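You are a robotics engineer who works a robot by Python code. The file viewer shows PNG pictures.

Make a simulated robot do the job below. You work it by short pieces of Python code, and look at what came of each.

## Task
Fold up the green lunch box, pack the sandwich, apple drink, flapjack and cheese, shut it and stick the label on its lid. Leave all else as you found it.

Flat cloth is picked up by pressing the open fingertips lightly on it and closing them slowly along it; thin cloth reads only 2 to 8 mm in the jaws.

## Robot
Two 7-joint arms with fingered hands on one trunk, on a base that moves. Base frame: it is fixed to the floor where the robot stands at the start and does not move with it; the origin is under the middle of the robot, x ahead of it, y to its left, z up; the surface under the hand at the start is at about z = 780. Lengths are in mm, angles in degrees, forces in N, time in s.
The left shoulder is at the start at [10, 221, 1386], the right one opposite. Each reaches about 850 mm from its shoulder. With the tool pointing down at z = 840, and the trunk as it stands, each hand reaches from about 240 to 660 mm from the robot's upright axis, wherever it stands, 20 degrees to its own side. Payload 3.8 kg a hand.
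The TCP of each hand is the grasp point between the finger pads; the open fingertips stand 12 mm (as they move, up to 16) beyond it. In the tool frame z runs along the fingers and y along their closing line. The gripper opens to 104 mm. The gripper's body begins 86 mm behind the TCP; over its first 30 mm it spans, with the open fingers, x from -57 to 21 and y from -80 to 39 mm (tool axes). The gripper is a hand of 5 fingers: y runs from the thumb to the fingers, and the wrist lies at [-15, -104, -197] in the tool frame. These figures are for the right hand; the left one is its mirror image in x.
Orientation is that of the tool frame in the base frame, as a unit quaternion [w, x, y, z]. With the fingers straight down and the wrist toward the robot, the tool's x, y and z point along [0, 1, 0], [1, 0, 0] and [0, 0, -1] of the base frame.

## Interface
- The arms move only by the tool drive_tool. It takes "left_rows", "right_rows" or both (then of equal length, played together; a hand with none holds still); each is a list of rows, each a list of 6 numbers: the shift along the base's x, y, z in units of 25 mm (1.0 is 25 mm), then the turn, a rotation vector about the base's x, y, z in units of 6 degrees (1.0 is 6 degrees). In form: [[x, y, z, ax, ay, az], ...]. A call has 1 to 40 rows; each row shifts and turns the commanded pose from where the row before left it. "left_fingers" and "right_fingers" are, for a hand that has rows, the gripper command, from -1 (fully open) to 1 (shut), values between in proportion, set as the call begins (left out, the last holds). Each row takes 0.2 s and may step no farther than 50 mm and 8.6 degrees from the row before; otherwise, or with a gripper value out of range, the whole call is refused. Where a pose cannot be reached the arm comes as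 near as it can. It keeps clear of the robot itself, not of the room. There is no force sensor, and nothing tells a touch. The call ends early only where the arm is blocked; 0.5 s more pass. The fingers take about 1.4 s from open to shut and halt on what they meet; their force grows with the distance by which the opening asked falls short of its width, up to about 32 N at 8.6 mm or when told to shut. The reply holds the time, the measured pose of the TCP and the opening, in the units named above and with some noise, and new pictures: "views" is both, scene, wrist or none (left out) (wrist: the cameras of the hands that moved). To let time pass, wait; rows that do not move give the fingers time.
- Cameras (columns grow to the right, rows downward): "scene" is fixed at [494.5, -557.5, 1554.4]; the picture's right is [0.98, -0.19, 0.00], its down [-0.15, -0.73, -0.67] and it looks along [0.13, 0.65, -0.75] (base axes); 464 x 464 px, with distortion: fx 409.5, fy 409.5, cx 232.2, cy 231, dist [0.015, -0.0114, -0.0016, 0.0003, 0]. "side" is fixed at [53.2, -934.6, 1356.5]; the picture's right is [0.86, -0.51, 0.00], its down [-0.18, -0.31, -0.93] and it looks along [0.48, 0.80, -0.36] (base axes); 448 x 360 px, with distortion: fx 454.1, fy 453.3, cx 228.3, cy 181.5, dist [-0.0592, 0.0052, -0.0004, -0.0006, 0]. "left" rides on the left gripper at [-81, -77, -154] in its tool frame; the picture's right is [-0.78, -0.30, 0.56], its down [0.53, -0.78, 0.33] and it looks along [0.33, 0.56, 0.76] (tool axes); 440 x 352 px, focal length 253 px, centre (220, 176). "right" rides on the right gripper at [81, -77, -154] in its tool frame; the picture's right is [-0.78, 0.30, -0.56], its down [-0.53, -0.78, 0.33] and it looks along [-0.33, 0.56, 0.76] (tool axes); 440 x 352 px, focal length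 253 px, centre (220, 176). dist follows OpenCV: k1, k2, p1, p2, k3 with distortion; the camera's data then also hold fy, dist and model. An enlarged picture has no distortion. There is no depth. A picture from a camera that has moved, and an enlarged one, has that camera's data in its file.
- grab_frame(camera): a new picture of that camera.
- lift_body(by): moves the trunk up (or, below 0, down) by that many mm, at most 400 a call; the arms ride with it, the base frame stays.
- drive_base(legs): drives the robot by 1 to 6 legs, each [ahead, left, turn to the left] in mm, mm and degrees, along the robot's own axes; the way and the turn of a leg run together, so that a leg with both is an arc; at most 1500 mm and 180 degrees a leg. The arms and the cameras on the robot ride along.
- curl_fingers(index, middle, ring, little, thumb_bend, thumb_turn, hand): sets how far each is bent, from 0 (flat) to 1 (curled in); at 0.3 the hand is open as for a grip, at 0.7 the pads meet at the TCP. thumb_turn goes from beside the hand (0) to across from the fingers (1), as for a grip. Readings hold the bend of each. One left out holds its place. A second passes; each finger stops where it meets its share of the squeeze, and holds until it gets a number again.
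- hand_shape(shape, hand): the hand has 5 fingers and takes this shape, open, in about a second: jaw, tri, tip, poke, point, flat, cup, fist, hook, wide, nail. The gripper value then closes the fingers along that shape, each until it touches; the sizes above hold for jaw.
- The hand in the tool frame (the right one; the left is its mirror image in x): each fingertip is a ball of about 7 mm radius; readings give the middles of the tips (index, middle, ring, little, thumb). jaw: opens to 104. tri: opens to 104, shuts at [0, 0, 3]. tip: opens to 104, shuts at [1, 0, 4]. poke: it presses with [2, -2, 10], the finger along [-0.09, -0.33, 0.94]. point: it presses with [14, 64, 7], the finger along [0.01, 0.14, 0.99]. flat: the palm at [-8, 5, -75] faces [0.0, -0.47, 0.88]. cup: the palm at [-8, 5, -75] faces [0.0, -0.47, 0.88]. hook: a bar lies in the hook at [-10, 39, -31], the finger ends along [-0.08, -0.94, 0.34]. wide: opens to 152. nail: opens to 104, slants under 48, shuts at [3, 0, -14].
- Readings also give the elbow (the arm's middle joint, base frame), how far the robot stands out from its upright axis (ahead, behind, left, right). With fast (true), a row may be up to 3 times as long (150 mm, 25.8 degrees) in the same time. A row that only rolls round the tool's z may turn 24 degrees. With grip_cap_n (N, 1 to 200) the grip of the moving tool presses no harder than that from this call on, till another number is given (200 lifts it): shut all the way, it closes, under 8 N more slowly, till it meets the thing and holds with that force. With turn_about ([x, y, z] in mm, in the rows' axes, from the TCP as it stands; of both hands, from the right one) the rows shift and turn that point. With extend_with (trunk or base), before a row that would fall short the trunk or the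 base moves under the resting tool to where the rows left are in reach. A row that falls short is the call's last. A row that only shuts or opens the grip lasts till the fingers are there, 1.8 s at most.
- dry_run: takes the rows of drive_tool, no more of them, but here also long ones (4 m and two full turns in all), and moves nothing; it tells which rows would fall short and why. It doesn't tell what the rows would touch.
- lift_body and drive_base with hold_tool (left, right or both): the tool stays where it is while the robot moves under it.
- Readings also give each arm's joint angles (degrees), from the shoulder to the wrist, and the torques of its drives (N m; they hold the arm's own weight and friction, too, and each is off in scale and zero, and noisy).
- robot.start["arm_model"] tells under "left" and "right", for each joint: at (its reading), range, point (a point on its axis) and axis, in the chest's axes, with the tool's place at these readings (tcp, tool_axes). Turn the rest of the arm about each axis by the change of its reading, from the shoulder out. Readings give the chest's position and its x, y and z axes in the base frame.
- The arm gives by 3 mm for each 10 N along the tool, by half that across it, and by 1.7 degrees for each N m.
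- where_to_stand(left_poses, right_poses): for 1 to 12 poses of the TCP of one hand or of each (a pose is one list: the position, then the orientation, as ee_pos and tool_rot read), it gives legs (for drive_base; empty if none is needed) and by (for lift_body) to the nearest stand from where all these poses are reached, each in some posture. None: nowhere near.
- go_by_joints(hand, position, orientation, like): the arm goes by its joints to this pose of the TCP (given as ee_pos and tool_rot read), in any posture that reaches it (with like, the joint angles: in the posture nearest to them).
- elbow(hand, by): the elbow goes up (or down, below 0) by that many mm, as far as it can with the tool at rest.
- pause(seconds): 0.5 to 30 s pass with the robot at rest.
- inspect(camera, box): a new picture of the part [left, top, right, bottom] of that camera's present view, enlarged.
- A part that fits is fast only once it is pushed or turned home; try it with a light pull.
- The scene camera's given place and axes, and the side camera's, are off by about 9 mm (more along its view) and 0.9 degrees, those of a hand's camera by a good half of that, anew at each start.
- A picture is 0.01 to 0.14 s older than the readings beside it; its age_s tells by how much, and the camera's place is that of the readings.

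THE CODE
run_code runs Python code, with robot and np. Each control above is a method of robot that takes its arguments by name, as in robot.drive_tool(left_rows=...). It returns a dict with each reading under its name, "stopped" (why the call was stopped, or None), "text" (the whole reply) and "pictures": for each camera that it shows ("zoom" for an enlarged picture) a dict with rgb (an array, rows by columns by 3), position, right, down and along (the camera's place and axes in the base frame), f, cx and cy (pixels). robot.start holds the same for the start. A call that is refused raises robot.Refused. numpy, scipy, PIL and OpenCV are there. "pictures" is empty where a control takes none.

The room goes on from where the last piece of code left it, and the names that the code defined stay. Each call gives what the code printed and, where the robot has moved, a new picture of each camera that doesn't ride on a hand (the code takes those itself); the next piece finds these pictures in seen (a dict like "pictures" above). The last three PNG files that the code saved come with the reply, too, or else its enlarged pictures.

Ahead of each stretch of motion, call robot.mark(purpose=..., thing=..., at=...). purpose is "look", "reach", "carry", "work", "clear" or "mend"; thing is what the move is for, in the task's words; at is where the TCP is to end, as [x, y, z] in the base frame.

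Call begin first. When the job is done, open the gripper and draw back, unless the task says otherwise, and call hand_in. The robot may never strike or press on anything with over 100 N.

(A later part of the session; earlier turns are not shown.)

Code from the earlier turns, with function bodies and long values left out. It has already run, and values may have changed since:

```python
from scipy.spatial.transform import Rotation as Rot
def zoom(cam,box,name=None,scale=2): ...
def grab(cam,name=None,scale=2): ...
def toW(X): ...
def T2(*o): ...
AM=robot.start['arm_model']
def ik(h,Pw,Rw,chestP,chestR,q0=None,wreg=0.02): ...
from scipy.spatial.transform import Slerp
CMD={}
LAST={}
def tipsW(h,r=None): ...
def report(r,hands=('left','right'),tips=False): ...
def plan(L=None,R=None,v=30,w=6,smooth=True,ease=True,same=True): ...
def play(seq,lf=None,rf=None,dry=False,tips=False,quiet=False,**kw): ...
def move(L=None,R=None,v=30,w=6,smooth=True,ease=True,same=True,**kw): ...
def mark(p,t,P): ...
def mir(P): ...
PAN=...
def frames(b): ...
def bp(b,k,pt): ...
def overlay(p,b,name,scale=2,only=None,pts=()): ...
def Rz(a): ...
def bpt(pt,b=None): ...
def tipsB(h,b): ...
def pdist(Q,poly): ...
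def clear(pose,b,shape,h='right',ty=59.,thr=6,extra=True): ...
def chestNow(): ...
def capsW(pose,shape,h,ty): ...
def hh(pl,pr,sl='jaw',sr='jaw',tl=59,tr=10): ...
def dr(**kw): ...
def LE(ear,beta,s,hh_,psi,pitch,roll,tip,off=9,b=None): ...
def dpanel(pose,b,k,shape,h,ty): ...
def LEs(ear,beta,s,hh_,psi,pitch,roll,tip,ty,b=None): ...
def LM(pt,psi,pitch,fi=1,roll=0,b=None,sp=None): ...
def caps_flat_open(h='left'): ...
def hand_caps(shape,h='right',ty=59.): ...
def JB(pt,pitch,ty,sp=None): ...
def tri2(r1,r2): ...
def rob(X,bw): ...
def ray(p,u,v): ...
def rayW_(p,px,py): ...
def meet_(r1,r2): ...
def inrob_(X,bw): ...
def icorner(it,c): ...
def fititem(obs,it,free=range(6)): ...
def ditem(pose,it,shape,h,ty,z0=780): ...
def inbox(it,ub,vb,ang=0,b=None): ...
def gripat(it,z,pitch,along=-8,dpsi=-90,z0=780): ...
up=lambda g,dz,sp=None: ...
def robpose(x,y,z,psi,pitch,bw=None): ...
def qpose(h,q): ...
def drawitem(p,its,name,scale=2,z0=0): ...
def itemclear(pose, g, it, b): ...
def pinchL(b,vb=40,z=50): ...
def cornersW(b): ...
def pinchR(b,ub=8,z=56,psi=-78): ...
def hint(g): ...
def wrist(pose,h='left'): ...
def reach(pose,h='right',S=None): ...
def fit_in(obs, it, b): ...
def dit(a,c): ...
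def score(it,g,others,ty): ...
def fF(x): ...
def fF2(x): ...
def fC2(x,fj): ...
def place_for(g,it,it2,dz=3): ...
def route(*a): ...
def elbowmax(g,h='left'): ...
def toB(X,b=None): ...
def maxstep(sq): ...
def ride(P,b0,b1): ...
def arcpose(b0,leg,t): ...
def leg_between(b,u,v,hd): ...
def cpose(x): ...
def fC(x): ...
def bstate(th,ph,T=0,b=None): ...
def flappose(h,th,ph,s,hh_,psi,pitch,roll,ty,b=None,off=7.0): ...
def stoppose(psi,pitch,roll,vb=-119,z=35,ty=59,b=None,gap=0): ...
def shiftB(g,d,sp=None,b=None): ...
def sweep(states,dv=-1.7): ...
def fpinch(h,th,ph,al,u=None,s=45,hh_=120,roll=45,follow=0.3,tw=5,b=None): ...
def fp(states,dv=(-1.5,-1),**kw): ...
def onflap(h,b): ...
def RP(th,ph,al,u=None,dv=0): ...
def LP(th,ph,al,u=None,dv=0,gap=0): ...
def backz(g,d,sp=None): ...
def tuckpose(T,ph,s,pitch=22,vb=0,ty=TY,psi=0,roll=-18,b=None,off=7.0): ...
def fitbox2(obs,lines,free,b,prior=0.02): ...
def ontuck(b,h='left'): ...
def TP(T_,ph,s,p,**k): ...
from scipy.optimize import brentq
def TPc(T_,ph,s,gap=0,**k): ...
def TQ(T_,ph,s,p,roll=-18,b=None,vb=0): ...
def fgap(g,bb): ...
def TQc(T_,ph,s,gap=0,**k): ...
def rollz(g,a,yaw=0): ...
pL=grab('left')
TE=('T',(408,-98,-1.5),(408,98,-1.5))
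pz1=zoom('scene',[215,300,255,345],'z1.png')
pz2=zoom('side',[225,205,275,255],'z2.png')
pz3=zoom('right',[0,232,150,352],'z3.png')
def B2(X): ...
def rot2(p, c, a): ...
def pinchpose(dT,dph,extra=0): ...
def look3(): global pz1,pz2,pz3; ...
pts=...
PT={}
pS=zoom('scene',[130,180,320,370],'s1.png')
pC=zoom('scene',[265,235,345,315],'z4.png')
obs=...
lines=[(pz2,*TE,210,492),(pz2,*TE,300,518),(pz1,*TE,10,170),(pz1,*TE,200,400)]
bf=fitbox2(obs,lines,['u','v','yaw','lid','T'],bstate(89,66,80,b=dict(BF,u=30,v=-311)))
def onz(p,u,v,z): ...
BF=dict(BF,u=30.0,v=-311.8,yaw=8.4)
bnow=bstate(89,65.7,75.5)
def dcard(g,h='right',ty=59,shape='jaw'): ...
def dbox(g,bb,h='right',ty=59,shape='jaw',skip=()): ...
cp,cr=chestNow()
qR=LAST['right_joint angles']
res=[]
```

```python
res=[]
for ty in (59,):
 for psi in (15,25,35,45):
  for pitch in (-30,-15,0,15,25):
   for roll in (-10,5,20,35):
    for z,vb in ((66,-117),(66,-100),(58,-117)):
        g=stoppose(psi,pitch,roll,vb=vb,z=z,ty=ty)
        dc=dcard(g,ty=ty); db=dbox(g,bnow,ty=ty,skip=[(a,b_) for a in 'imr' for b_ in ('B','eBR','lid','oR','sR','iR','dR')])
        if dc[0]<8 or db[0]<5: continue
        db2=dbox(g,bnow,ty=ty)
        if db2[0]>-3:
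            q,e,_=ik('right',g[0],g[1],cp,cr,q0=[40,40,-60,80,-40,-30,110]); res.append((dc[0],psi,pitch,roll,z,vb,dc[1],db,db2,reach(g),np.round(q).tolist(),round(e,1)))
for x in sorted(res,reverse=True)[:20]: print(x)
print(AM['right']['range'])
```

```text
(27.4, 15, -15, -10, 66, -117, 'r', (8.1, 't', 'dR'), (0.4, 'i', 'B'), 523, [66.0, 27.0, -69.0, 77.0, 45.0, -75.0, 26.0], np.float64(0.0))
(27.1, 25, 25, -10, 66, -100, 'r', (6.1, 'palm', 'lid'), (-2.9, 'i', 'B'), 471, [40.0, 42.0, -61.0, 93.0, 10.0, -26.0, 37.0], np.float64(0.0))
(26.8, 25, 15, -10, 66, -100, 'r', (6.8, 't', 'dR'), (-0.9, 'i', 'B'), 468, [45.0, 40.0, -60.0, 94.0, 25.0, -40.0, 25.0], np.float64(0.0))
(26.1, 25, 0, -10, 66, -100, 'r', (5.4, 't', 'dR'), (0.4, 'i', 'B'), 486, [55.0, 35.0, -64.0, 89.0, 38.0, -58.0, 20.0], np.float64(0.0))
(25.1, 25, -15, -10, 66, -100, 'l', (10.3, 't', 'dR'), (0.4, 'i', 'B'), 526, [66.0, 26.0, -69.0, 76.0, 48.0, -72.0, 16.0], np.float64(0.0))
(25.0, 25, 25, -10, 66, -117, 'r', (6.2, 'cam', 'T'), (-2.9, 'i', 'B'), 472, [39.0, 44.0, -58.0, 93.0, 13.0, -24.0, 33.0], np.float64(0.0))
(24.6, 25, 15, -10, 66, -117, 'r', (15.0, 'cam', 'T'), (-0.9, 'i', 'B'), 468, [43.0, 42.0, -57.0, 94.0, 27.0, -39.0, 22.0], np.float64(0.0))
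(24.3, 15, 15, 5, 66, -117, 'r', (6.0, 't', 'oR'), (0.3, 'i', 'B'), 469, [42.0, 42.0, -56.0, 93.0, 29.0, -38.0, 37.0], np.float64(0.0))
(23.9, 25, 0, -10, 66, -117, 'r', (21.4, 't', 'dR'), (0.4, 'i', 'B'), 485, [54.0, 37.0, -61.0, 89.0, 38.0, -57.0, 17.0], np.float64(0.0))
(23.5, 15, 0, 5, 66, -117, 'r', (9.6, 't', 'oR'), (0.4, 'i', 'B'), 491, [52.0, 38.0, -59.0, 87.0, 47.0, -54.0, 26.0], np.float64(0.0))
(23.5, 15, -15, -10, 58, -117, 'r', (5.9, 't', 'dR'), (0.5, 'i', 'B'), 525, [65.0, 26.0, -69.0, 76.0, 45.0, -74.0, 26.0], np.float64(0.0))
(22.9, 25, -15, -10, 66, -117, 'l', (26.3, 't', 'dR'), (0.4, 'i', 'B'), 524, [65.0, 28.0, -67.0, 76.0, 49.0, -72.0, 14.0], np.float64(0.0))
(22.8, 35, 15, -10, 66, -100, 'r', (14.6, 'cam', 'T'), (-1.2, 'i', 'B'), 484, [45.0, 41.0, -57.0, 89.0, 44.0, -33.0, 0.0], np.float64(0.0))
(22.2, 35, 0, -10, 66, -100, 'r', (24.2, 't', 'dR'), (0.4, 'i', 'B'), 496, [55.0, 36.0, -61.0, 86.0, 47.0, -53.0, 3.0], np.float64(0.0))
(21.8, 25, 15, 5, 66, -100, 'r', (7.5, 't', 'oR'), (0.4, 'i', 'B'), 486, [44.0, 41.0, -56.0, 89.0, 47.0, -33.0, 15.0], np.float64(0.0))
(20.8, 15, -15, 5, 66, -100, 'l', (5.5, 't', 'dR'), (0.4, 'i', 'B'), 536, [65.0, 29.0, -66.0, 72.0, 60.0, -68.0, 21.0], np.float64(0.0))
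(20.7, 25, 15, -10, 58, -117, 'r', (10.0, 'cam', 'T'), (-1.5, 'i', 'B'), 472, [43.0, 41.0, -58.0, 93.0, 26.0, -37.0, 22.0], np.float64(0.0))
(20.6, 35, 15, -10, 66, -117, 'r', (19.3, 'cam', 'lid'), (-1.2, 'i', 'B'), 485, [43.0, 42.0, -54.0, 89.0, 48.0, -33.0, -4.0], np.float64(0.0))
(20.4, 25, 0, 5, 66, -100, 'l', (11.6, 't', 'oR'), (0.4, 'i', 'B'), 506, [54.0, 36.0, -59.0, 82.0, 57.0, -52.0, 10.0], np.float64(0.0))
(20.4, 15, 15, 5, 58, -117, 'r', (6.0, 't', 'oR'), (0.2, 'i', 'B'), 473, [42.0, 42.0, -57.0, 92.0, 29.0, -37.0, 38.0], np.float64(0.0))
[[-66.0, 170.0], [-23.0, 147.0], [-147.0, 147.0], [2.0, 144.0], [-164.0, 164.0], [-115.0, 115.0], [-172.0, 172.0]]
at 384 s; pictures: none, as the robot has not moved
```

```python
SP=dict(psi=22,pitch=5,roll=-2,vb=-110)
def stp(z,gap,**k): a=dict(SP,**k); return stoppose(a['psi'],a['pitch'],a['roll'],vb=a['vb'],z=z,gap=gap)
Rs=CMD['right']; gA=stp(100,9); gB=stp(62,7); gC=stp(60,-2)
Rm=Slerp([0,1],Rot.from_matrix([Rs[1],gA[1]]))
mid=(np.array([10.,-535,925]),Rm(0.6).as_matrix())
RT=[mid,(gA[0]+[-6,-22,6],gA[1]),stp(84,9),gB+(0.4,),gC+(0.25,)]
sq=plan(R=RT,v=28,w=7.5); print(len(sq['right']),maxstep(sq)); print(dr(R=RT,v=28,w=7.5))
q=np.array(qR)
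for g in sq['right']:
    q,e,pts_=ik('right',g[0],g[1],cp,cr,q0=q)
    print(g[0].round(0),dcard(g),dbox(g,bnow),hh(CMD['left'],g,tl=37,tr=59),np.round(q),round(e,1))
```

```text
') [ 60.  41. -72.  88.  46. -45.  26.] 0.0
[ 103. -440.  850.] (17.6, 'r') (9.1, 'i', 'B') (74, 'i', 'cam') [ 60.  41. -72.  87.  46. -45.  26.] 0.0
[ 103. -440.  850.] (17.4, 'r') (9.1, 'i', 'B') (74, 'i', 'cam') [ 60.  41. -72.  87.  46. -45.  26.] 0.0
[ 103. -440.  849.] (17.2, 'r') (9.1, 'i', 'B') (74, 'i', 'cam') [ 60.  41. -72.  87.  46. -45.  26.] 0.0
[ 103. -440.  849.] (17.0, 'r') (9.0, 'i', 'B') (74, 'i', 'cam') [ 60.  41. -72.  87.  46. -45.  26.] 0.0
[ 103. -440.  848.] (16.8, 'r') (9.0, 'i', 'B') (74, 'i', 'cam') [ 60.  41. -72.  87.  46. -45.  26.] 0.0
[ 103. -440.  848.] (16.7, 'r') (9.0, 'i', 'B') (74, 'i', 'cam') [ 60.  41. -72.  87.  46. -45.  26.] 0.0
[ 103. -440.  848.] (16.5, 'r') (9.0, 'i', 'B') (74, 'i', 'cam') [ 60.  41. -72.  87.  46. -45.  26.] 0.0
[ 103. -440.  847.] (16.4, 'r') (8.9, 'i', 'B') (74, 'i', 'cam') [ 60.  41. -72.  87.  46. -45.  26.] 0.0
[ 103. -440.  847.] (16.3, 'r') (8.9, 'i', 'B') (74, 'i', 'cam') [ 60.  41. -72.  87.  46. -45.  26.] 0.0
[ 103. -440.  847.] (16.2, 'r') (8.9, 'i', 'B') (74, 'i', 'cam') [ 60.  41. -72.  87.  46. -45.  26.] 0.0
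[ 103. -440.  846.] (16.1, 'r') (8.8, 'i', 'B') (74, 'i', 'cam') [ 60.  41. -72.  87.  45. -45.  26.] 0.0
[ 103. -440.  846.] (16.0, 'r') (8.8, 'i', 'B') (74, 'i', 'cam') [ 60.  41. -72.  87.  45. -45.  26.] 0.0
[ 103. -440.  846.] (15.9, 'r') (8.7, 'i', 'B') (74, 'i', 'cam') [ 60.  41. -72.  87.  45. -45.  26.] 0.0
[ 103. -440.  846.] (15.8, 'r') (8.7, 'i', 'B') (74, 'i', 'cam') [ 60.  41. -72.  87.  45. -45.  26.] 0.0
[ 103. -440.  846.] (15.8, 'r') (8.7, 'i', 'B') (74, 'i', 'cam') [ 60.  41. -72.  87.  45. -45.  26.] 0.0
[ 103. -440.  845.] (15.7, 'r') (8.6, 'i', 'B') (74, 'i', 'cam') [ 60.  41. -72.  87.  45. -45.  26.] 0.0
[ 103. -440.  845.] (15.7, 'r') (8.6, 'i', 'B') (74, 'i', 'cam') [ 60.  40. -72.  87.  45. -44.  26.] 0.0
[ 103. -440.  845.] (15.6, 'r') (8.5, 'i', 'B') (74, 'i', 'cam') [ 60.  40. -72.  87.  45. -44.  26.] 0.0
[ 103. -440.  845.] (15.6, 'r') (8.5, 'i', 'B') (74, 'i', 'cam') [ 60.  40. -72.  87.  45. -44.  26.] 0.0
[ 103. -440.  845.] (15.6, 'r') (8.4, 'i', 'B') (74, 'i', 'cam') [ 60.  40. -72.  87.  45. -44.  26.] 0.0
[ 102. -440.  845.] (15.5, 'r') (8.4, 'i', 'B') (74, 'i', 'cam') [ 60.  40. -72.  87.  45. -44.  26.] 0.0
[ 102. -440.  844.] (15.5, 'r') (8.3, 'i', 'B') (74, 'i', 'cam') [ 60.  40. -72.  87.  45. -44.  26.] 0.0
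[ 102. -440.  844.] (15.5, 'r') (8.3, 'i', 'B') (74, 'i', 'cam') [ 60.  40. -72.  87.  45. -44.  26.] 0.0
[ 102. -440.  844.] (15.5, 'r') (8.2, 'i', 'B') (74, 'i', 'cam') [ 60.  41. -72.  87.  45. -44.  26.] 0.0
[ 102. -440.  844.] (15.5, 'r') (8.2, 'i', 'B') (74, 'i', 'cam') [ 60.  41. -72.  87.  45. -44.  26.] 0.0
[ 102. -440.  844.] (15.5, 'r') (8.1, 'i', 'B') (74, 'i', 'cam') [ 60.  41. -72.  87.  45. -44.  26.] 0.0
[ 102. -440.  844.] (15.5, 'r') (8.1, 'i', 'B') (74, 'i', 'cam') [ 60.  41. -72.  87.  45. -44.  26.] 0.0
[ 102. -440.  844.] (15.5, 'r') (8.0, 'i', 'B') (74, 'i', 'cam') [ 60.  41. -72.  87.  45. -44.  26.] 0.0
[ 102. -440.  844.] (15.5, 'r') (8.0, 'i', 'B') (74, 'i', 'cam') [ 60.  41. -72.  87.  45. -44.  26.] 0.0
[ 102. -440.  844.] (15.5, 'r') (7.9, 'i', 'B') (74, 'i', 'cam') [ 60.  41. -72.  87.  45. -44.  26.] 0.0
[ 102. -440.  844.] (15.5, 'r') (7.8, 'i', 'B') (74, 'i', 'cam') [ 60.  41. -72.  87.  45. -44.  26.] 0.0
[ 102. -440.  843.] (15.6, 'r') (7.8, 'i', 'B') (74, 'i', 'cam') [ 59.  41. -72.  87.  45. -44.  26.] 0.0
[ 102. -440.  843.] (15.6, 'r') (7.7, 'i', 'B') (74, 'i', 'cam') [ 59.  41. -72.  87.  45. -44.  26.] 0.0
[ 102. -440.  843.] (15.6, 'r') (7.7, 'i', 'B') (74, 'i', 'cam') [ 59.  41. -72.  87.  45. -44.  26.] 0.0
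[ 102. -440.  843.] (15.6, 'r') (7.6, 'i', 'B') (74, 'i', 'cam') [ 59.  41. -72.  87.  45. -44.  26.] 0.0
[ 102. -440.  843.] (15.6, 'r') (7.5, 'i', 'B') (74, 'i', 'cam') [ 59.  41. -72.  87.  45. -44.  26.] 0.0
[ 102. -440.  843.] (15.6, 'r') (7.5, 'i', 'B') (74, 'i', 'cam') [ 59.  41. -72.  87.  45. -44.  26.] 0.0
[ 101. -440.  843.] (15.6, 'r') (7.4, 'i', 'B') (74, 'i', 'cam') [ 59.  41. -72.  87.  45. -44.  26.] 0.0
[ 101. -440.  843.] (15.7, 'r') (7.3, 'i', 'B') (74, 'i', 'cam') [ 59.  41. -72.  87.  45. -44.  26.] 0.0
[ 101. -441.  843.] (15.7, 'r') (7.2, 'i', 'B') (74, 'i', 'cam') [ 59.  41. -72.  87.  45. -44.  26.] 0.0
[ 101. -441.  843.] (15.8, 'r') (7.1, 'i', 'B') (74, 'i', 'cam') [ 59.  41. -72.  87.  45. -44.  26.] 0.0
[ 101. -441.  843.] (15.8, 'r') (7.0, 'i', 'B') (74, 'i', 'cam') [ 59.  41. -72.  87.  45. -44.  26.] 0.0
[ 101. -441.  843.] (15.9, 'r') (6.8, 'i', 'B') (74, 'i', 'cam') [ 59.  41. -72.  87.  45. -44.  26.] 0.0
[ 101. -441.  842.] (16.0, 'r') (6.7, 'i', 'B') (74, 'i', 'cam') [ 59.  41. -72.  87.  45. -44.  26.] 0.0
[ 101. -441.  842.] (16.1, 'r') (6.5, 'i', 'B') (74, 'i', 'cam') [ 59.  41. -72.  87.  45. -44.  26.] 0.0
[ 100. -441.  842.] (16.2, 'r') (6.4, 'i', 'B') (74, 'i', 'cam') [ 59.  41. -72.  87.  45. -44.  26.] 0.0
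[ 100. -441.  842.] (16.3, 'r') (6.2, 'i', 'B') (74, 'i', 'cam') [ 59.  41. -72.  87.  45. -44.  26.] 0.0
[ 100. -441.  842.] (16.5, 'r') (6.0, 'i', 'B') (74, 'i', 'cam') [ 59.  41. -72.  87.  45. -44.  26.] 0.0
[ 100. -441.  842.] (16.6, 'r') (5.8, 'i', 'B') (75, 'i', 'cam') [ 59.  41. -72.  88.  45. -44.  26.] 0.0
[ 100. -441.  842.] (16.8, 'r') (5.6, 'i', 'B') (75, 'i', 'cam') [ 59.  41. -72.  88.  45. -44.  26.] 0.0
[  99. -441.  842.] (16.9, 'r') (5.3, 'i', 'B') (75, 'i', 'cam') [ 59.  41. -72.  88.  45. -44.  27.] 0.0
[  99. -441.  842.] (17.1, 'r') (5.1, 'i', 'B') (75, 'i', 'cam') [ 59.  41. -72.  88.  45. -44.  27.] 0.0
[  99. -441.  842.] (17.3, 'r') (4.9, 'i', 'B') (75, 'i', 'cam') [ 59.  41. -72.  88.  45. -44.  27.] 0.0
[  99. -441.  842.] (17.5, 'r') (4.6, 'i', 'B') (75, 'i', 'cam') [ 59.  41. -72.  88.  45. -44.  27.] 0.0
[  98. -441.  842.] (17.6, 'r') (4.4, 'i', 'B') (75, 'i', 'cam') [ 59.  41. -72.  88.  45. -44.  27.] 0.0
[  98. -441.  842.] (17.8, 'r') (4.1, 'i', 'B') (75, 'i', 'cam') [ 59.  41. -72.  88.  44. -44.  27.] 0.0
[  98. -441.  842.] (18.1, 'r') (3.8, 'i', 'B') (75, 'i', 'cam') [ 59.  41. -72.  88.  44. -44.  27.] 0.0
[  98. -441.  842.] (18.3, 'r') (3.6, 'i', 'B') (75, 'i', 'cam') [ 59.  41. -72.  88.  44. -44.  27.] 0.0
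[  97. -441.  841.] (18.5, 'r') (3.3, 'i', 'B') (75, 'i', 'cam') [ 59.  41. -72.  88.  44. -44.  27.] 0.0
[  97. -441.  841.] (18.7, 'r') (3.0, 'i', 'B') (75, 'i', 'cam') [ 59.  41. -72.  88.  44. -44.  27.] 0.0
[  97. -441.  841.] (18.9, 'r') (2.7, 'i', 'B') (75, 'i', 'cam') [ 59.  41. -72.  88.  44. -45.  27.] 0.0
[  97. -441.  841.] (19.2, 'r') (2.4, 'i', 'B') (75, 'i', 'cam') [ 59.  41. -72.  88.  44. -45.  27.] 0.0
[  96. -441.  841.] (19.4, 'r') (2.1, 'i', 'B') (75, 'i', 'cam') [ 58.  41. -72.  88.  44. -45.  27.] 0.0
[  96. -441.  841.] (19.7, 'r') (1.8, 'i', 'B') (75, 'i', 'cam') [ 58.  41. -72.  89.  44. -45.  27.] 0.0
[  96. -441.  841.] (19.9, 'r') (1.5, 'i', 'B') (75, 'i', 'cam') [ 58.  41. -71.  89.  44. -45.  27.] 0.0
[  95. -441.  841.] (20.2, 'r') (1.1, 'i', 'B') (75, 'i', 'cam') [ 58.  41. -71.  89.  44. -45.  27.] 0.0
[  95. -441.  841.] (20.4, 'r') (0.8, 'i', 'B') (76, 'i', 'cam') [ 58.  41. -71.  89.  44. -45.  27.] 0.0
[  95. -441.  841.] (20.7, 'r') (0.5, 'i', 'B') (76, 'i', 'cam') [ 58.  41. -71.  89.  44. -45.  27.] 0.0
[  94. -442.  841.] (21.0, 'r') (0.2, 'i', 'B') (76, 'i', 'cam') [ 58.  41. -71.  89.  44. -45.  27.] 0.0
[  94. -442.  841.] (21.3, 'r') (-0.1, 'i', 'B') (76, 'i', 'cam') [ 58.  41. -71.  89.  44. -45.  27.] 0.0
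[  94. -442.  841.] (21.5, 'r') (-0.5, 'i', 'B') (76, 'i', 'cam') [ 58.  41. -71.  89.  44. -45.  27.] 0.0
[  93. -442.  841.] (21.8, 'r') (-0.8, 'i', 'B') (76, 'i', 'cam') [ 58.  42. -71.  89.  44. -45.  27.] 0.0
[  93. -442.  841.] (22.1, 'r') (-1.1, 'i', 'B') (76, 'i', 'cam') [ 58.  42. -71.  89.  44. -45.  27.] 0.0
[  93. -442.  841.] (22.3, 'r') (-1.4, 'i', 'B') (76, 'i', 'cam') [ 58.  42. -71.  89.  44. -45.  27.] 0.0
[  93. -442.  841.] (22.4, 'r') (-1.5, 'i', 'B') (76, 'i', 'cam') [ 58.  42. -71.  89.  44. -45.  27.] 0.0
at 384 s; pictures: scene, side
```

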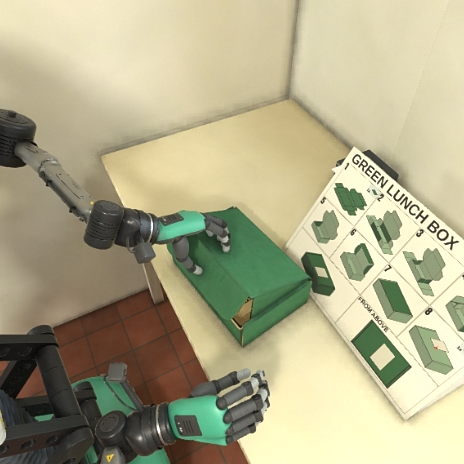

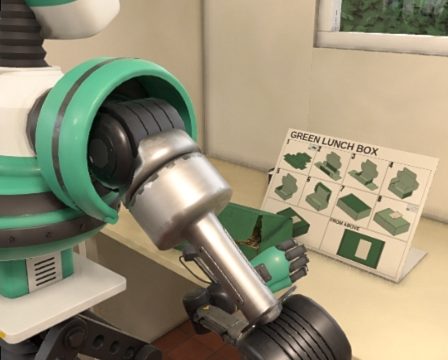

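```python
RT=[mid,(gA[0]+[-6,-22,6],gA[1]),stp(90,9)]
sq=plan(R=RT,v=28,w=7.5); print(len(sq['right']),maxstep(sq)); print(dr(R=RT,v=28,w=7.5))
q=np.array(qR)
for g in sq['right']:
    q,e,pts_=ik('right',g[0],g[1],cp,cr,q0=q)
    print(g[0].round(0),dcard(g),dbox(g,bnow),hh(CMD['left'],g,tl=37,tr=59),np.round(q),round(e,1))
```

```text
16 25.29376465193164
(16, 'every row is in reach')
[ -76. -557.  907.] (249.8, 't') (71.3, 't', 'F') (132, 'cam', 'cam') [  1.  55. -59. 118. -81. -85. 159.] 0.0
[ -69. -556.  913.] (243.0, 'r') (72.5, 't', 'F') (127, 'cam', 'cam') [ -3.  57. -53. 121. -79. -78. 155.] 0.0
[ -59. -555.  917.] (233.3, 'r') (73.6, 't', 'F') (121, 'cam', 'cam') [ -6.  60. -46. 125. -75. -70. 149.] 0.0
[ -49. -553.  921.] (222.1, 'r') (74.3, 't', 'F') (115, 'cam', 'cam') [ -9.  62. -40. 127. -70. -62. 143.] 0.0
[ -38. -550.  923.] (209.5, 'r') (74.8, 't', 'F') (109, 'cam', 'cam') [-11.  64. -34. 129. -63. -54. 136.] 0.0
[ -26. -547.  924.] (195.8, 'r') (74.7, 't', 'oR') (104, 'cam', 'cam') [-11.  65. -29. 129. -53. -47. 127.] 0.0
[ -14. -543.  925.] (181.3, 'r') (74.8, 't', 'oR') (98, 'cam', 'cam') [ -8.  65. -26. 129. -41. -41. 115.] 0.0
[  -1. -539.  925.] (166.1, 'r') (75.5, 't', 'oR') (94, 'cam', 'cam') [ -3.  65. -26. 128. -25. -36.  99.] 0.0
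[  12. -534.  925.] (150.5, 'r') (77.1, 't', 'oR') (90, 'cam', 'cam') [  4.  65. -27. 126.  -8. -35.  81.] 0.0
[  29. -526.  923.] (131.3, 'r') (76.9, 't', 'oR') (86, 'cam', 'cam') [ 14.  63. -33. 122.   9. -36.  64.] 0.0
[  47. -515.  917.] (108.6, 'r') (73.3, 't', 'oR') (84, 'cam', 'cam') [ 26.  60. -40. 117.  23. -39.  50.] 0.0
[  66. -500.  909.] (84.9, 'r') (61.3, 'i', 'dR') (85, 'cam', 'cam') [ 38.  56. -49. 110.  33. -43.  39.] 0.0
[  83. -484.  900.] (62.6, 'r') (44.3, 'i', 'lid') (89, 'cam', 'cam') [ 48.  52. -57. 103.  41. -46.  31.] 0.0
[  95. -466.  890.] (44.1, 'r') (25.7, 'i', 'B') (94, 'cam', 'cam') [ 57.  46. -64.  95.  47. -49.  24.] 0.0
[ 101. -450.  879.] (33.0, 'r') (15.9, 'i', 'lid') (89, 'i', 'cam') [ 60.  43. -68.  91.  48. -49.  24.] 0.0
[ 104. -440.  871.] (27.5, 'r') (13.4, 'i', 'lid') (77, 'i', 'cam') [ 61.  41. -71.  90.  47. -48.  26.] 0.0
at 384 s; pictures: scene, side
```

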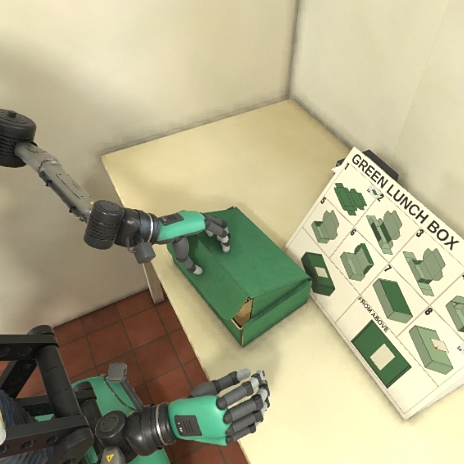

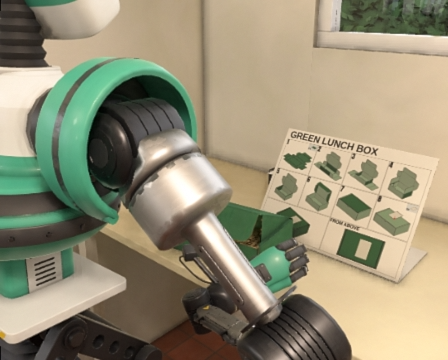

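```python
mark('mend','lunch box (steady it from behind)',gC[0])
r=play(sq,rf=-1,tips=True); report(r,['left'],True)
print(tipsB('right',BF).round(1))
pC=zoom('scene',[255,235,345,325],'z4.png'); pz2=zoom('side',[215,170,325,270],'z2.png'); pR=grab('right'); overlay(pR,bnow,'r0o.png',only=['lid','T','F','oR','B'])
```

```text
right: P [ 104.3 -438.7  873.6] dev [0.8 1.5 2.5] rot [0.1 0.  0.2] w 96.1 elbow [-225. -740. 1107.] q [ 66.  42. -77.  89.  49. -45.  28.]
   tips [[150.9, -404.4, 875.9], [160.7, -418.8, 875.9], [168.4, -431.5, 878.6], [173.2, -446.6, 898.8], [52.6, -469.4, 866.4]] bend [0.31, 0.3, 0.3, 0.3, 0.33, 0.97]
left: P [ -31.5 -318.5  915. ] dev [-0.4  1.1  0.6] rot [-0.2  0.1 -0.2] w 56.9 elbow [-303.   39. 1060.] q [ 55.  40. -81. 123.   0. -75.  99.]
   tips [[1.0, -318.5, 923.4], [2.9, -301.6, 919.5], [3.8, -284.6, 919.5], [-11.2, -268.6, 922.1], [-66.7, -326.2, 900.0]] bend [0.5, 0.48, 0.45, 0.53, 0.47, 1.0]
[[ 106.1 -109.3   92.9]
 [ 113.7 -124.9   92.9]
 [ 119.4 -138.7   95.6]
 [ 122.  -154.3  115.8]
 [  -0.7 -159.2   83.4]]
at 389 s; pictures: scene, side, z4.png, z2.png, r0o.png
```

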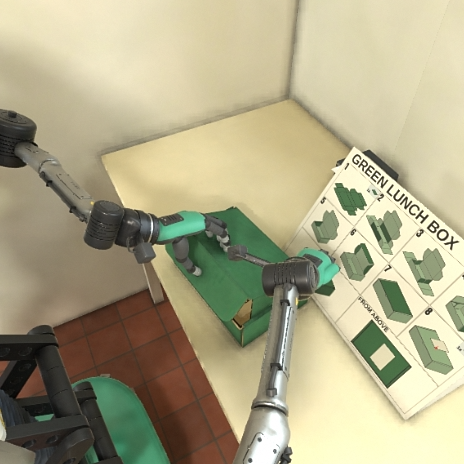

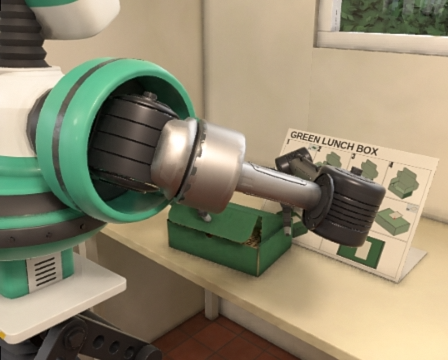

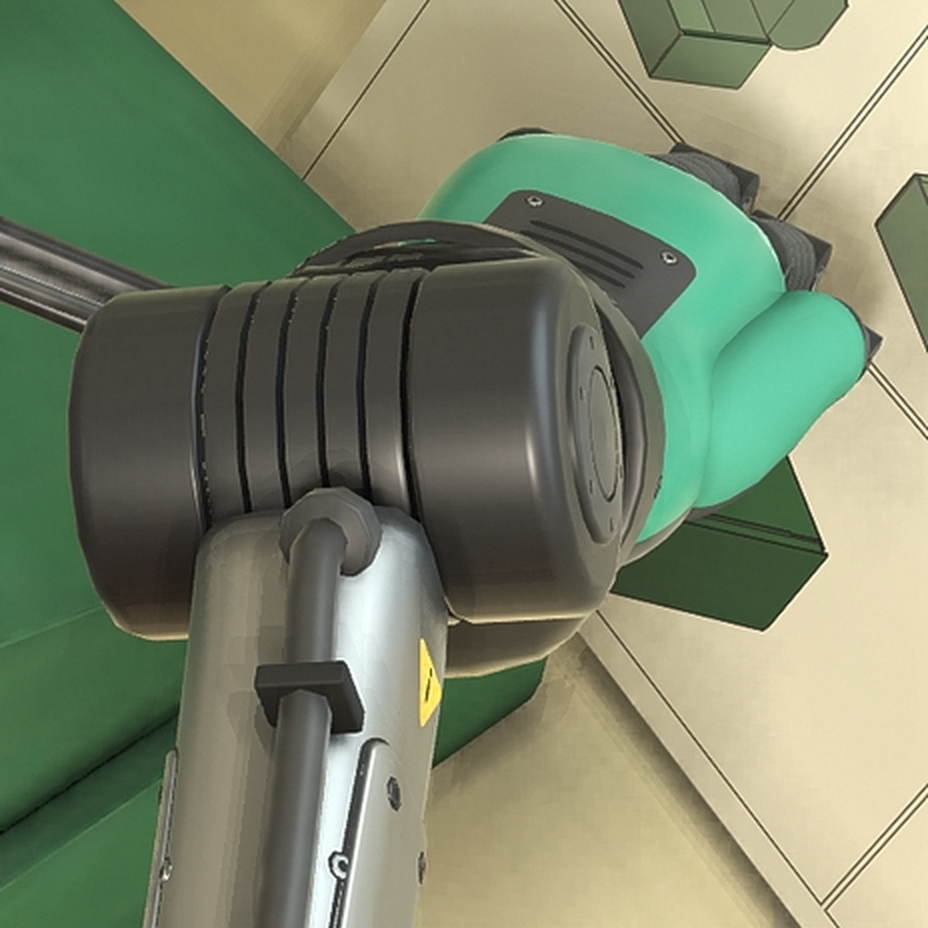

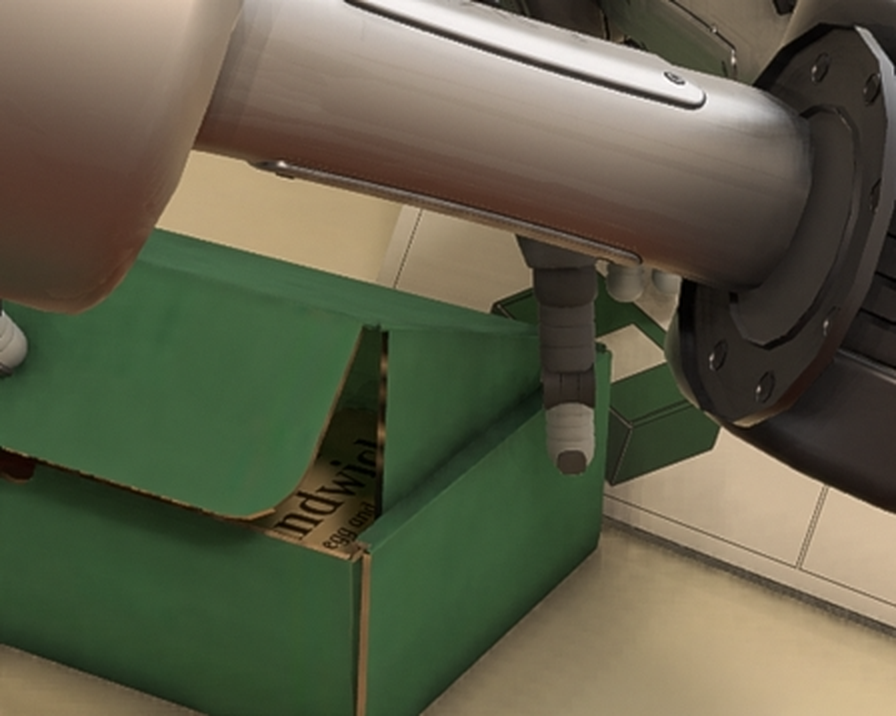

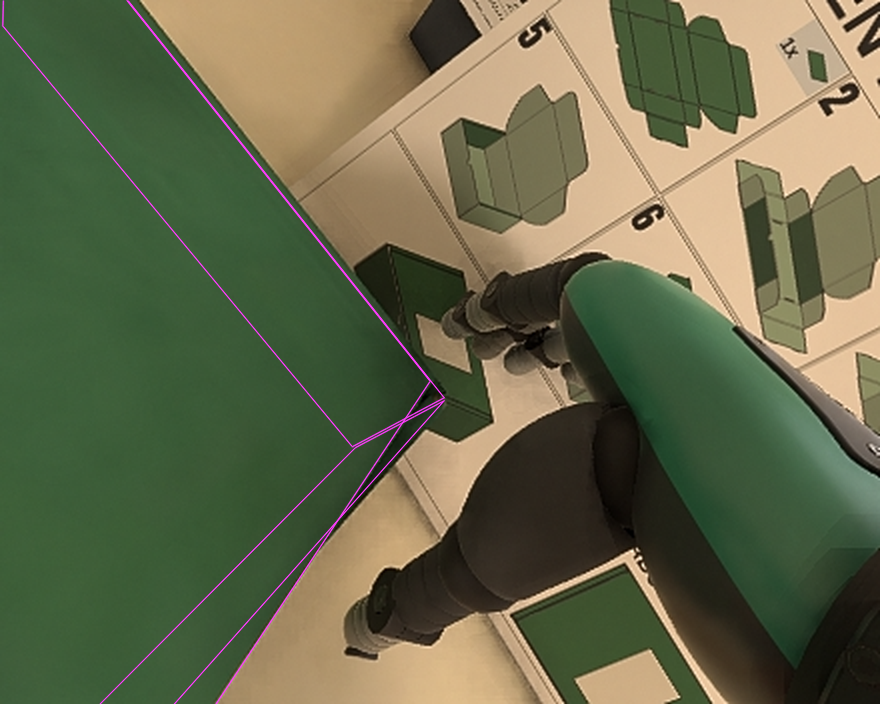

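```python
tw=tipsW('left'); Fc=B2(tw[1:3].mean(0)); Tc=B2(tw[4]); Hn=np.array([88,77.]); Cn=np.array([-63.5,143.]); print(Fc,Tc)
G0=CMD['left']; F0=Fc[[0,2]]; T0=Tc[[0,2]]; PH0=65.7
def lidh(p,ph): d=p-Hn; a=np.radians(ph); return np.array([-d[0]*np.sin(a)+d[1]*np.cos(a),d[0]*np.cos(a)+d[1]*np.sin(a)])
def handpose(T1,F1):
    d0=F0-T0; d1=F1-T1; da=np.degrees(np.arctan2(d1[1],d1[0])-np.arctan2(d0[1],d0[0]))
    Q=Rot.from_rotvec(np.radians(da)*(Rz(BF['yaw'])@np.array([0,-1.,0]))).as_matrix()
    m0=bpt((T0[0],0,T0[1]+.5),BF); m1=bpt((T1[0],0,T1[1]+.5),BF); return (m1+Q@(G0[0]-m0),Q@G0[1]),da
def thumbpose(dT,dph,dg=1.0):
    T1=rot2(rot2(T0,Cn,dT),Hn,dph); L_=np.linalg.norm(F0-T0); h0=lidh(F0,PH0)[1]
    fa=lambda a:T1+L_*np.array([np.cos(a),np.sin(a)])
    a=brentq(lambda a: lidh(fa(a),PH0+dph)[1]-h0-dg,-0.5,1.1); g,da=handpose(T1,fa(a))
    return g,da,lidh(fa(a),PH0+dph),rot2(rot2(TIP0,Cn,dT),Hn,dph),T1
TIP0=np.array([-109.,89.])
for dT,dph in [(0,0),(14,-2),(28,-2.5),(28,2),(28,5.5)]:
    g,da,fh,tip,T1=thumbpose(dT,dph); print(dT,dph,g[0].round(1),round(da,1),fh.round(1),'tip',tip.round(1),'thumb',T1.round(1),hh(g,gC,tl=37,tr=59))
gC=stp(60,-3)
r=move(R=[stp(66,7),gC],v=10,w=4,tips=True); print(tipsB('right',BF).round(1))
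LT=[thumbpose(14,-2)[0],thumbpose(28,-2.5)[0]]
mark('work','tuck flap of the lunch box lid',LT[-1][0])
r=move(L=LT,v=4,w=2,tips=True); report(r,['right'],True)
def look3():
    global pz1,pz2,pL
    pz1=zoom('scene',[205,285,275,355],'z1.png'); pz2=zoom('side',[200,195,280,259],'z2.png'); pL=grab('left','l0.png')
look3()
```

```text
[-23.6  22.4 136.5] [-97.8  -0.1 117. ]
0 0 [ -31.4 -319.6  915. ] 1.0 [127.    9.3] tip [-109.   89.] thumb [-97.8 117. ] (76, 'i', 'cam')
14 -2 [ -23.4 -318.4  914.8] 2.8 [120.7   9.3] tip [-94.4  86. ] thumb [-89.2 115.7] (77, 'i', 'cam')
28 -2.5 [ -14.8 -317.2  911.1] 3.8 [111.7   9.3] tip [-78.3  81.2] thumb [-80.2 111.3] (79, 'i', 'cam')
28 2 [ -18.4 -317.7  900.5] 8.3 [111.7   9.3] tip [-78.1  68.2] thumb [-82.4  98. ] (77, 'i', 'cam')
28 5.5 [ -20.5 -318.   892. ] 11.8 [111.7   9.3] tip [-77.3  58. ] thumb [-83.4  87.6] (77, 'i', 'cam')
right: P [  95.1 -440.7  844.3] dev [3.5 1.2 3.2] rot [ 0.3 -0.3 -0.3] w 96.2 elbow [-230. -740. 1095.] q [ 63.  43. -77.  90.  45. -43.  31.]
   tips [[146.4, -404.3, 849.7], [151.6, -421.3, 847.0], [159.2, -434.1, 849.7], [163.8, -449.4, 869.8], [43.2, -471.0, 836.7]] bend [0.28, 0.3, 0.3, 0.3, 0.33, 0.97]
[[ 101.7 -108.5   66.7]
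 [ 104.3 -126.1   64. ]
 [ 109.9 -139.9   66.7]
 [ 112.3 -155.6   86.8]
 [ -10.2 -159.5   53.7]]
left: P [ -17.5 -314.2  911.9] dev [-2.7  3.   0.8] rot [-0.1  0.7 -0.4] w 59.2 elbow [-304.   37. 1058.] q [ 54.  40. -81. 121.  -4. -72.  99.]
   tips [[17.1, -314.2, 923.1], [17.4, -297.4, 918.7], [14.8, -280.4, 917.5], [9.9, -264.5, 923.8], [-51.0, -322.4, 895.7]] bend [0.48, 0.47, 0.47, 0.47, 0.47, 1.0]
right: P [  95.9 -440.6  845.5] dev [4.2 1.4 4.4] rot [ 0.6 -0.5 -0.3] w 100.6 elbow [-230. -740. 1095.] q [ 63.  43. -77.  90.  45. -43.  31.]
   tips [[138.8, -408.9, 845.7], [152.4, -421.2, 848.5], [160.0, -434.0, 851.2], [164.5, -449.3, 871.3], [44.0, -470.8, 837.6]] bend [0.35, 0.3, 0.3, 0.3, 0.3, 0.97]
at 395 s; pictures: scene, side, z1.png, z2.png, l0.png
```

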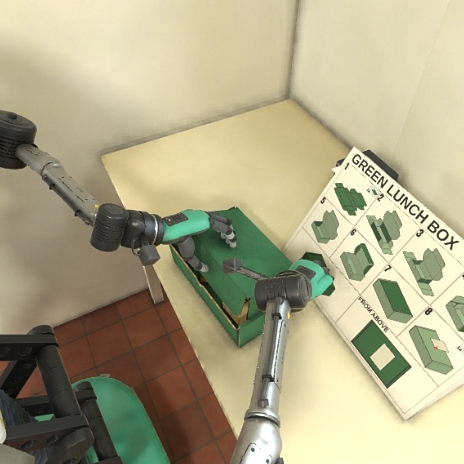

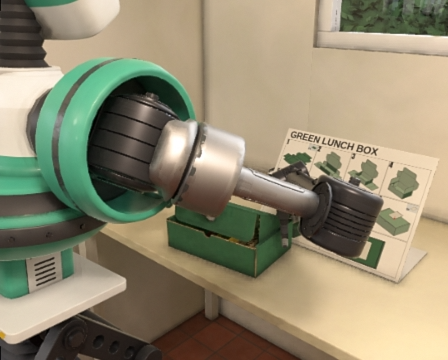

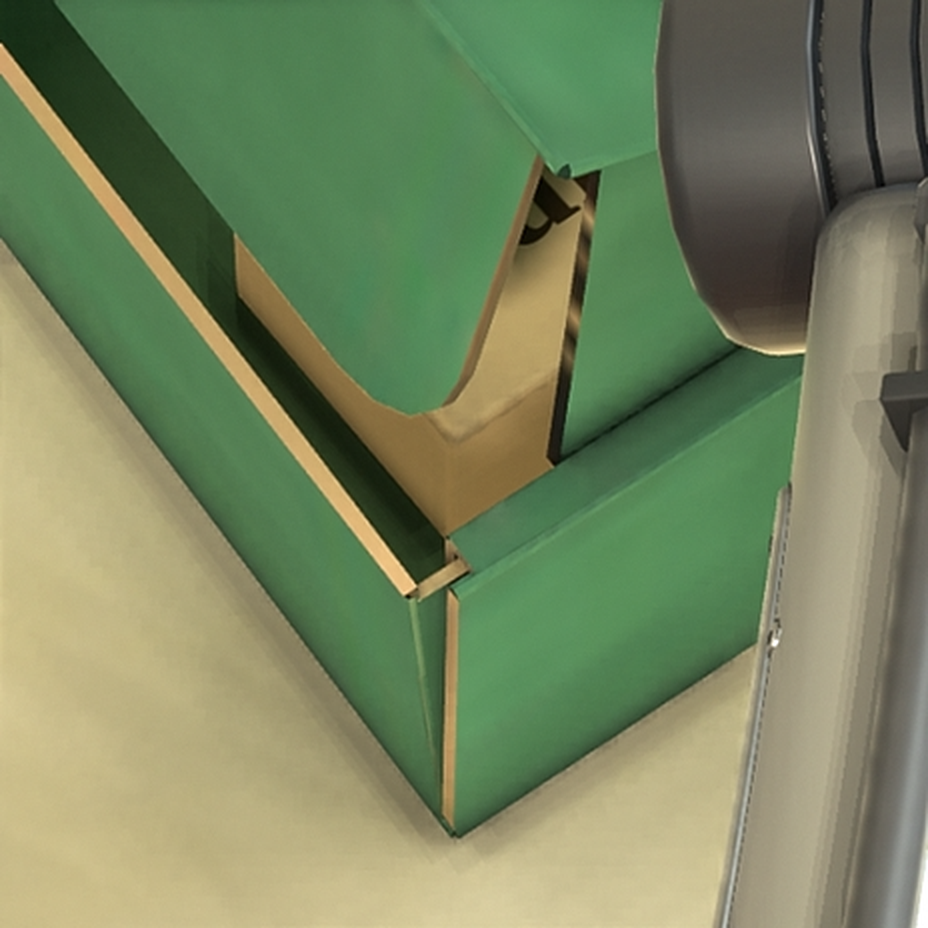

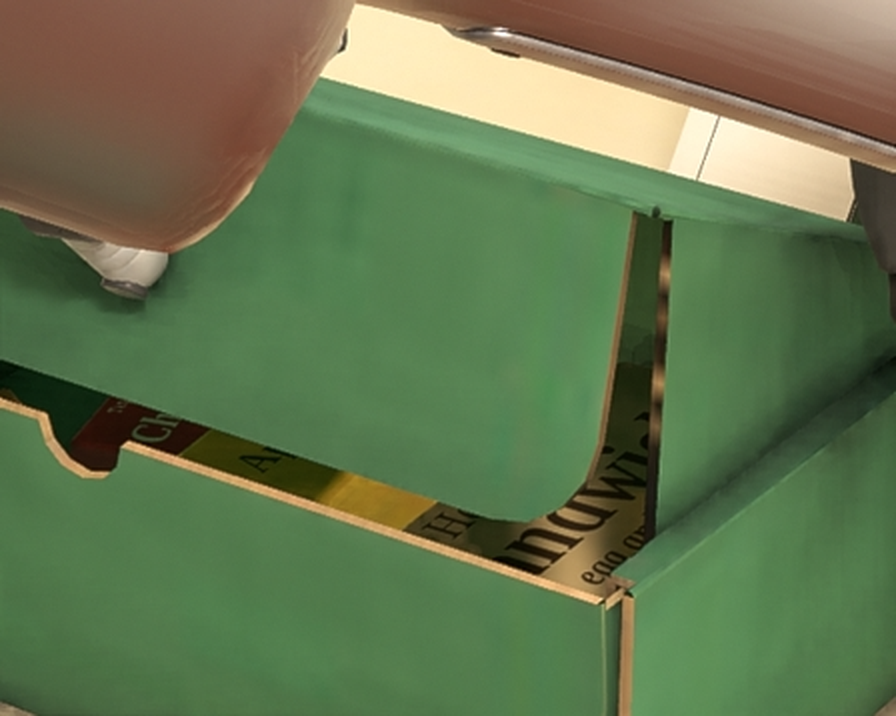

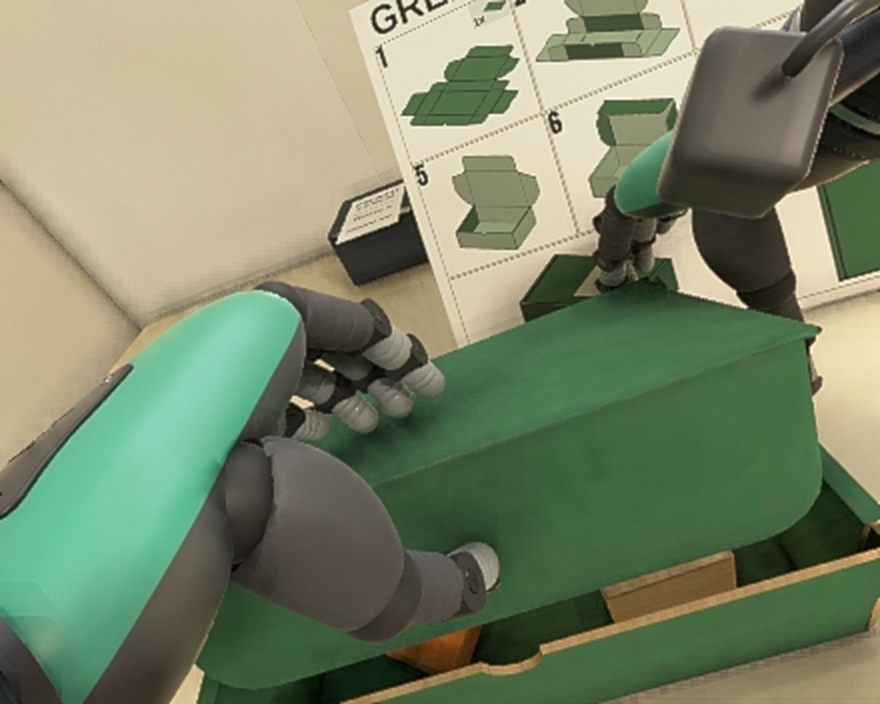

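```python
obs=[(pz1,'floor',(-88,-136,-3),456,837),(pz1,'lid',(335,-122,-3),563,170),(pz2,'lid',(335,-122,-3),656,210),(pL,'lid',(335,-122,-3),821,330),(pz2,'oR',(-87,-211,-3),630,597),(pz1,'oR',(-87,-211,-3),456,592),(pL,'F',(-155,0,-1.5),512,668),(pz2,'F',(-155,0,-1.5),85,473)]
lines=[(pz2,*TE,10,362),(pz2,*TE,440,503),(pz1,*TE,60,5),(pz1,*TE,300,320),(pL,*TE,740,545),(pL,*TE,300,675),(pL,'F',(-165,-131,-1.5),(-165,131,-1.5),840,563),(pL,'F',(-165,-131,-1.5),(-165,131,-1.5),380,697)]
bf=fitbox2(obs,lines,['u','v','yaw','lid','T','F'],bstate(89,65,103)); print(ontuck(bf))
tb=(bp(bf,'T',(408,0,0))-[bf['u'],bf['v'],783])@Rz(bf['yaw']); print('tip',tb)
overlay(pL,bf,'l0o.png',only=['lid','T','F','B'])
```

```text
{'u': 28.2, 'v': -311.4, 'yaw': 6.1, 'lid': 65.3, 'T': 101.9, 'F': 84.5} res [ 0.4  2.2 -1.2 -0.8 -1.7 -0.9 -1.8 -0.4  0.8  0.7  1.2  0.7  1.3 -0.8 -1.   0.1 -0.6 -1.1  0.6  0.8 -0.7 -0.1 -0.9  1. ]
('thumb s,v,height', array([38.8, -2.5,  5. ]), 'fingers h,height', [[116.9, 13.2], [113.1, 10.1], [113.3, 8.8], [118.9, 13.1]])
tip [-80.1  -0.   77.6]
at 395 s; pictures: l0o.png
```

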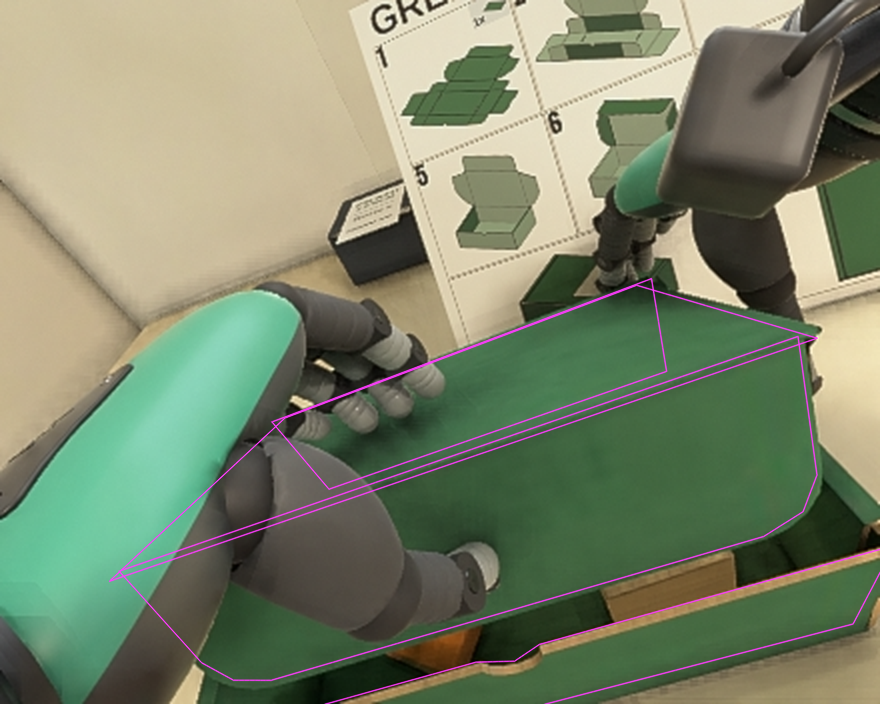

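```python
BF=dict(BF,u=28.2,v=-311.4,yaw=6.1,F=84.5); BX=BF
tw=tipsW('left'); Fc=B2(tw[1:3].mean(0)); Tc=B2(tw[4]); print(Fc,Tc)
G0=CMD['left']; F0=Fc[[0,2]]; T0=Tc[[0,2]]; PH0=64.8; L_=np.linalg.norm(F0-T0); h0=lidh(F0,PH0); print(L_,h0)
def Fat(ph,height,h=None): a=np.radians(ph); h=h or h0[0]; return Hn+h*np.array([-np.sin(a),np.cos(a)])+height*np.array([np.cos(a),np.sin(a)])
HC=h0[1]-2.5
def lidpose(ph,zt,height=HC):
    F1=Fat(ph,height); T1=np.array([F1[0]-np.sqrt(L_**2-(F1[1]-zt)**2),zt]); g,da=handpose(T1,F1); return g,da,F1,T1
T72=rot2(T0,Hn,7); print(T72)
LT=[]
for ph,zt in [(68.5,rot2(T0,Hn,3.7)[1]),(72,T72[1]),(76,95),(80,95),(84,94),(90,93)]:
    g,da,F1,T1=lidpose(ph,zt); LT.append(g); bb=bstate(89,ph,102 if ph<73 else 90)
    print(ph,g[0].round(1),round(da,1),F1.round(1),T1.round(1),clear(g,bb,'jaw','left',37,5),hh(g,CMD['right'],tl=37,tr=59),reach(g,'left'))
print(dr(L=LT,v=6,w=2.5))
mark('work','lid of the lunch box',LT[-1][0])
r=move(L=LT[:5],v=6,w=2.5,tips=True); report(r,['right'],True)
tw=tipsW('left'); print(B2(tw[1:3].mean(0)),B2(tw[4]))
look3()
```

```text
[ -9.6  23.6 135.1] [-79.9  -2.5 112.7]
73.77951720302099 [113.1  11. ]
[-83.  92.]
68.5 [ -19.  -317.6  901.3] 1.8 [-14.1 126.4] [-83.7 101.8] m/lid:0.5 r/lid:-1.5 l/lid:4.9 t/T:-5.1 (78, 'i', 'cam') 364
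72 [ -21.4 -317.9  893.3] 4.7 [-16.9 120. ] [-85.2  92. ] m/lid:0.5 r/lid:-1.5 l/lid:5.0 t/T:-4.8 (78, 'i', 'cam') 367
76 [ -25.2 -318.3  890.8] -3.9 [-19.7 112.6] [-91.3  95. ] m/lid:0.1 r/lid:-1.7 t/T:-3.9 (77, 'cam', 'cam') 366
80 [ -27.7 -318.5  886.9] -9.9 [-21.9 105. ] [-95.  95.] i/lid:5.0 m/lid:-0.2 r/lid:-1.9 t/T:1.1 (69, 'cam', 'cam') 370
84 [ -29.3 -318.7  882.3] -15.1 [-23.6  97.3] [-97.3  94. ] i/lid:4.6 m/lid:-0.5 r/lid:-2.0 t/T:4.0 (62, 'cam', 'cam') 377
90 [ -30.2 -318.8  875.5] -23.5 [-25.1  85.5] [-98.5  93. ] i/lid:3.9 m/lid:-1.0 r/lid:-2.1 (50, 'cam', 'cam') 393
(16, 'every row is in reach')
left: P [ -29.8 -315.6  884. ] dev [-0.4  3.1  1.7] rot [ 0.2 -0.2  0.1] w 59.2 elbow [-295.   33. 1064.] q [ 56.  38. -80. 117.  14. -72.  95.]
   tips [[6.5, -315.1, 886.4], [5.5, -298.5, 881.7], [0.8, -282.4, 880.6], [-0.9, -265.5, 887.9], [-65.3, -323.7, 876.9]] bend [0.48, 0.47, 0.49, 0.47, 0.47, 1.0]
right: P [  94.7 -441.5  845.2] dev [3.  0.4 4.1] rot [ 0.4 -0.2 -0.1] w 101.1 elbow [-235. -742. 1097.] q [ 63.  43. -77.  90.  45. -42.  30.]
   tips [[134.2, -411.1, 844.5], [151.1, -421.9, 847.8], [158.7, -434.7, 850.5], [163.4, -449.9, 870.6], [42.8, -472.0, 837.7]] bend [0.37, 0.3, 0.3, 0.3, 0.3, 0.97]
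[-22.6  23.5  98.2] [-94.2  -2.3  93.9]
at 398 s; pictures: scene, side, z1.png, z2.png, l0.png
```

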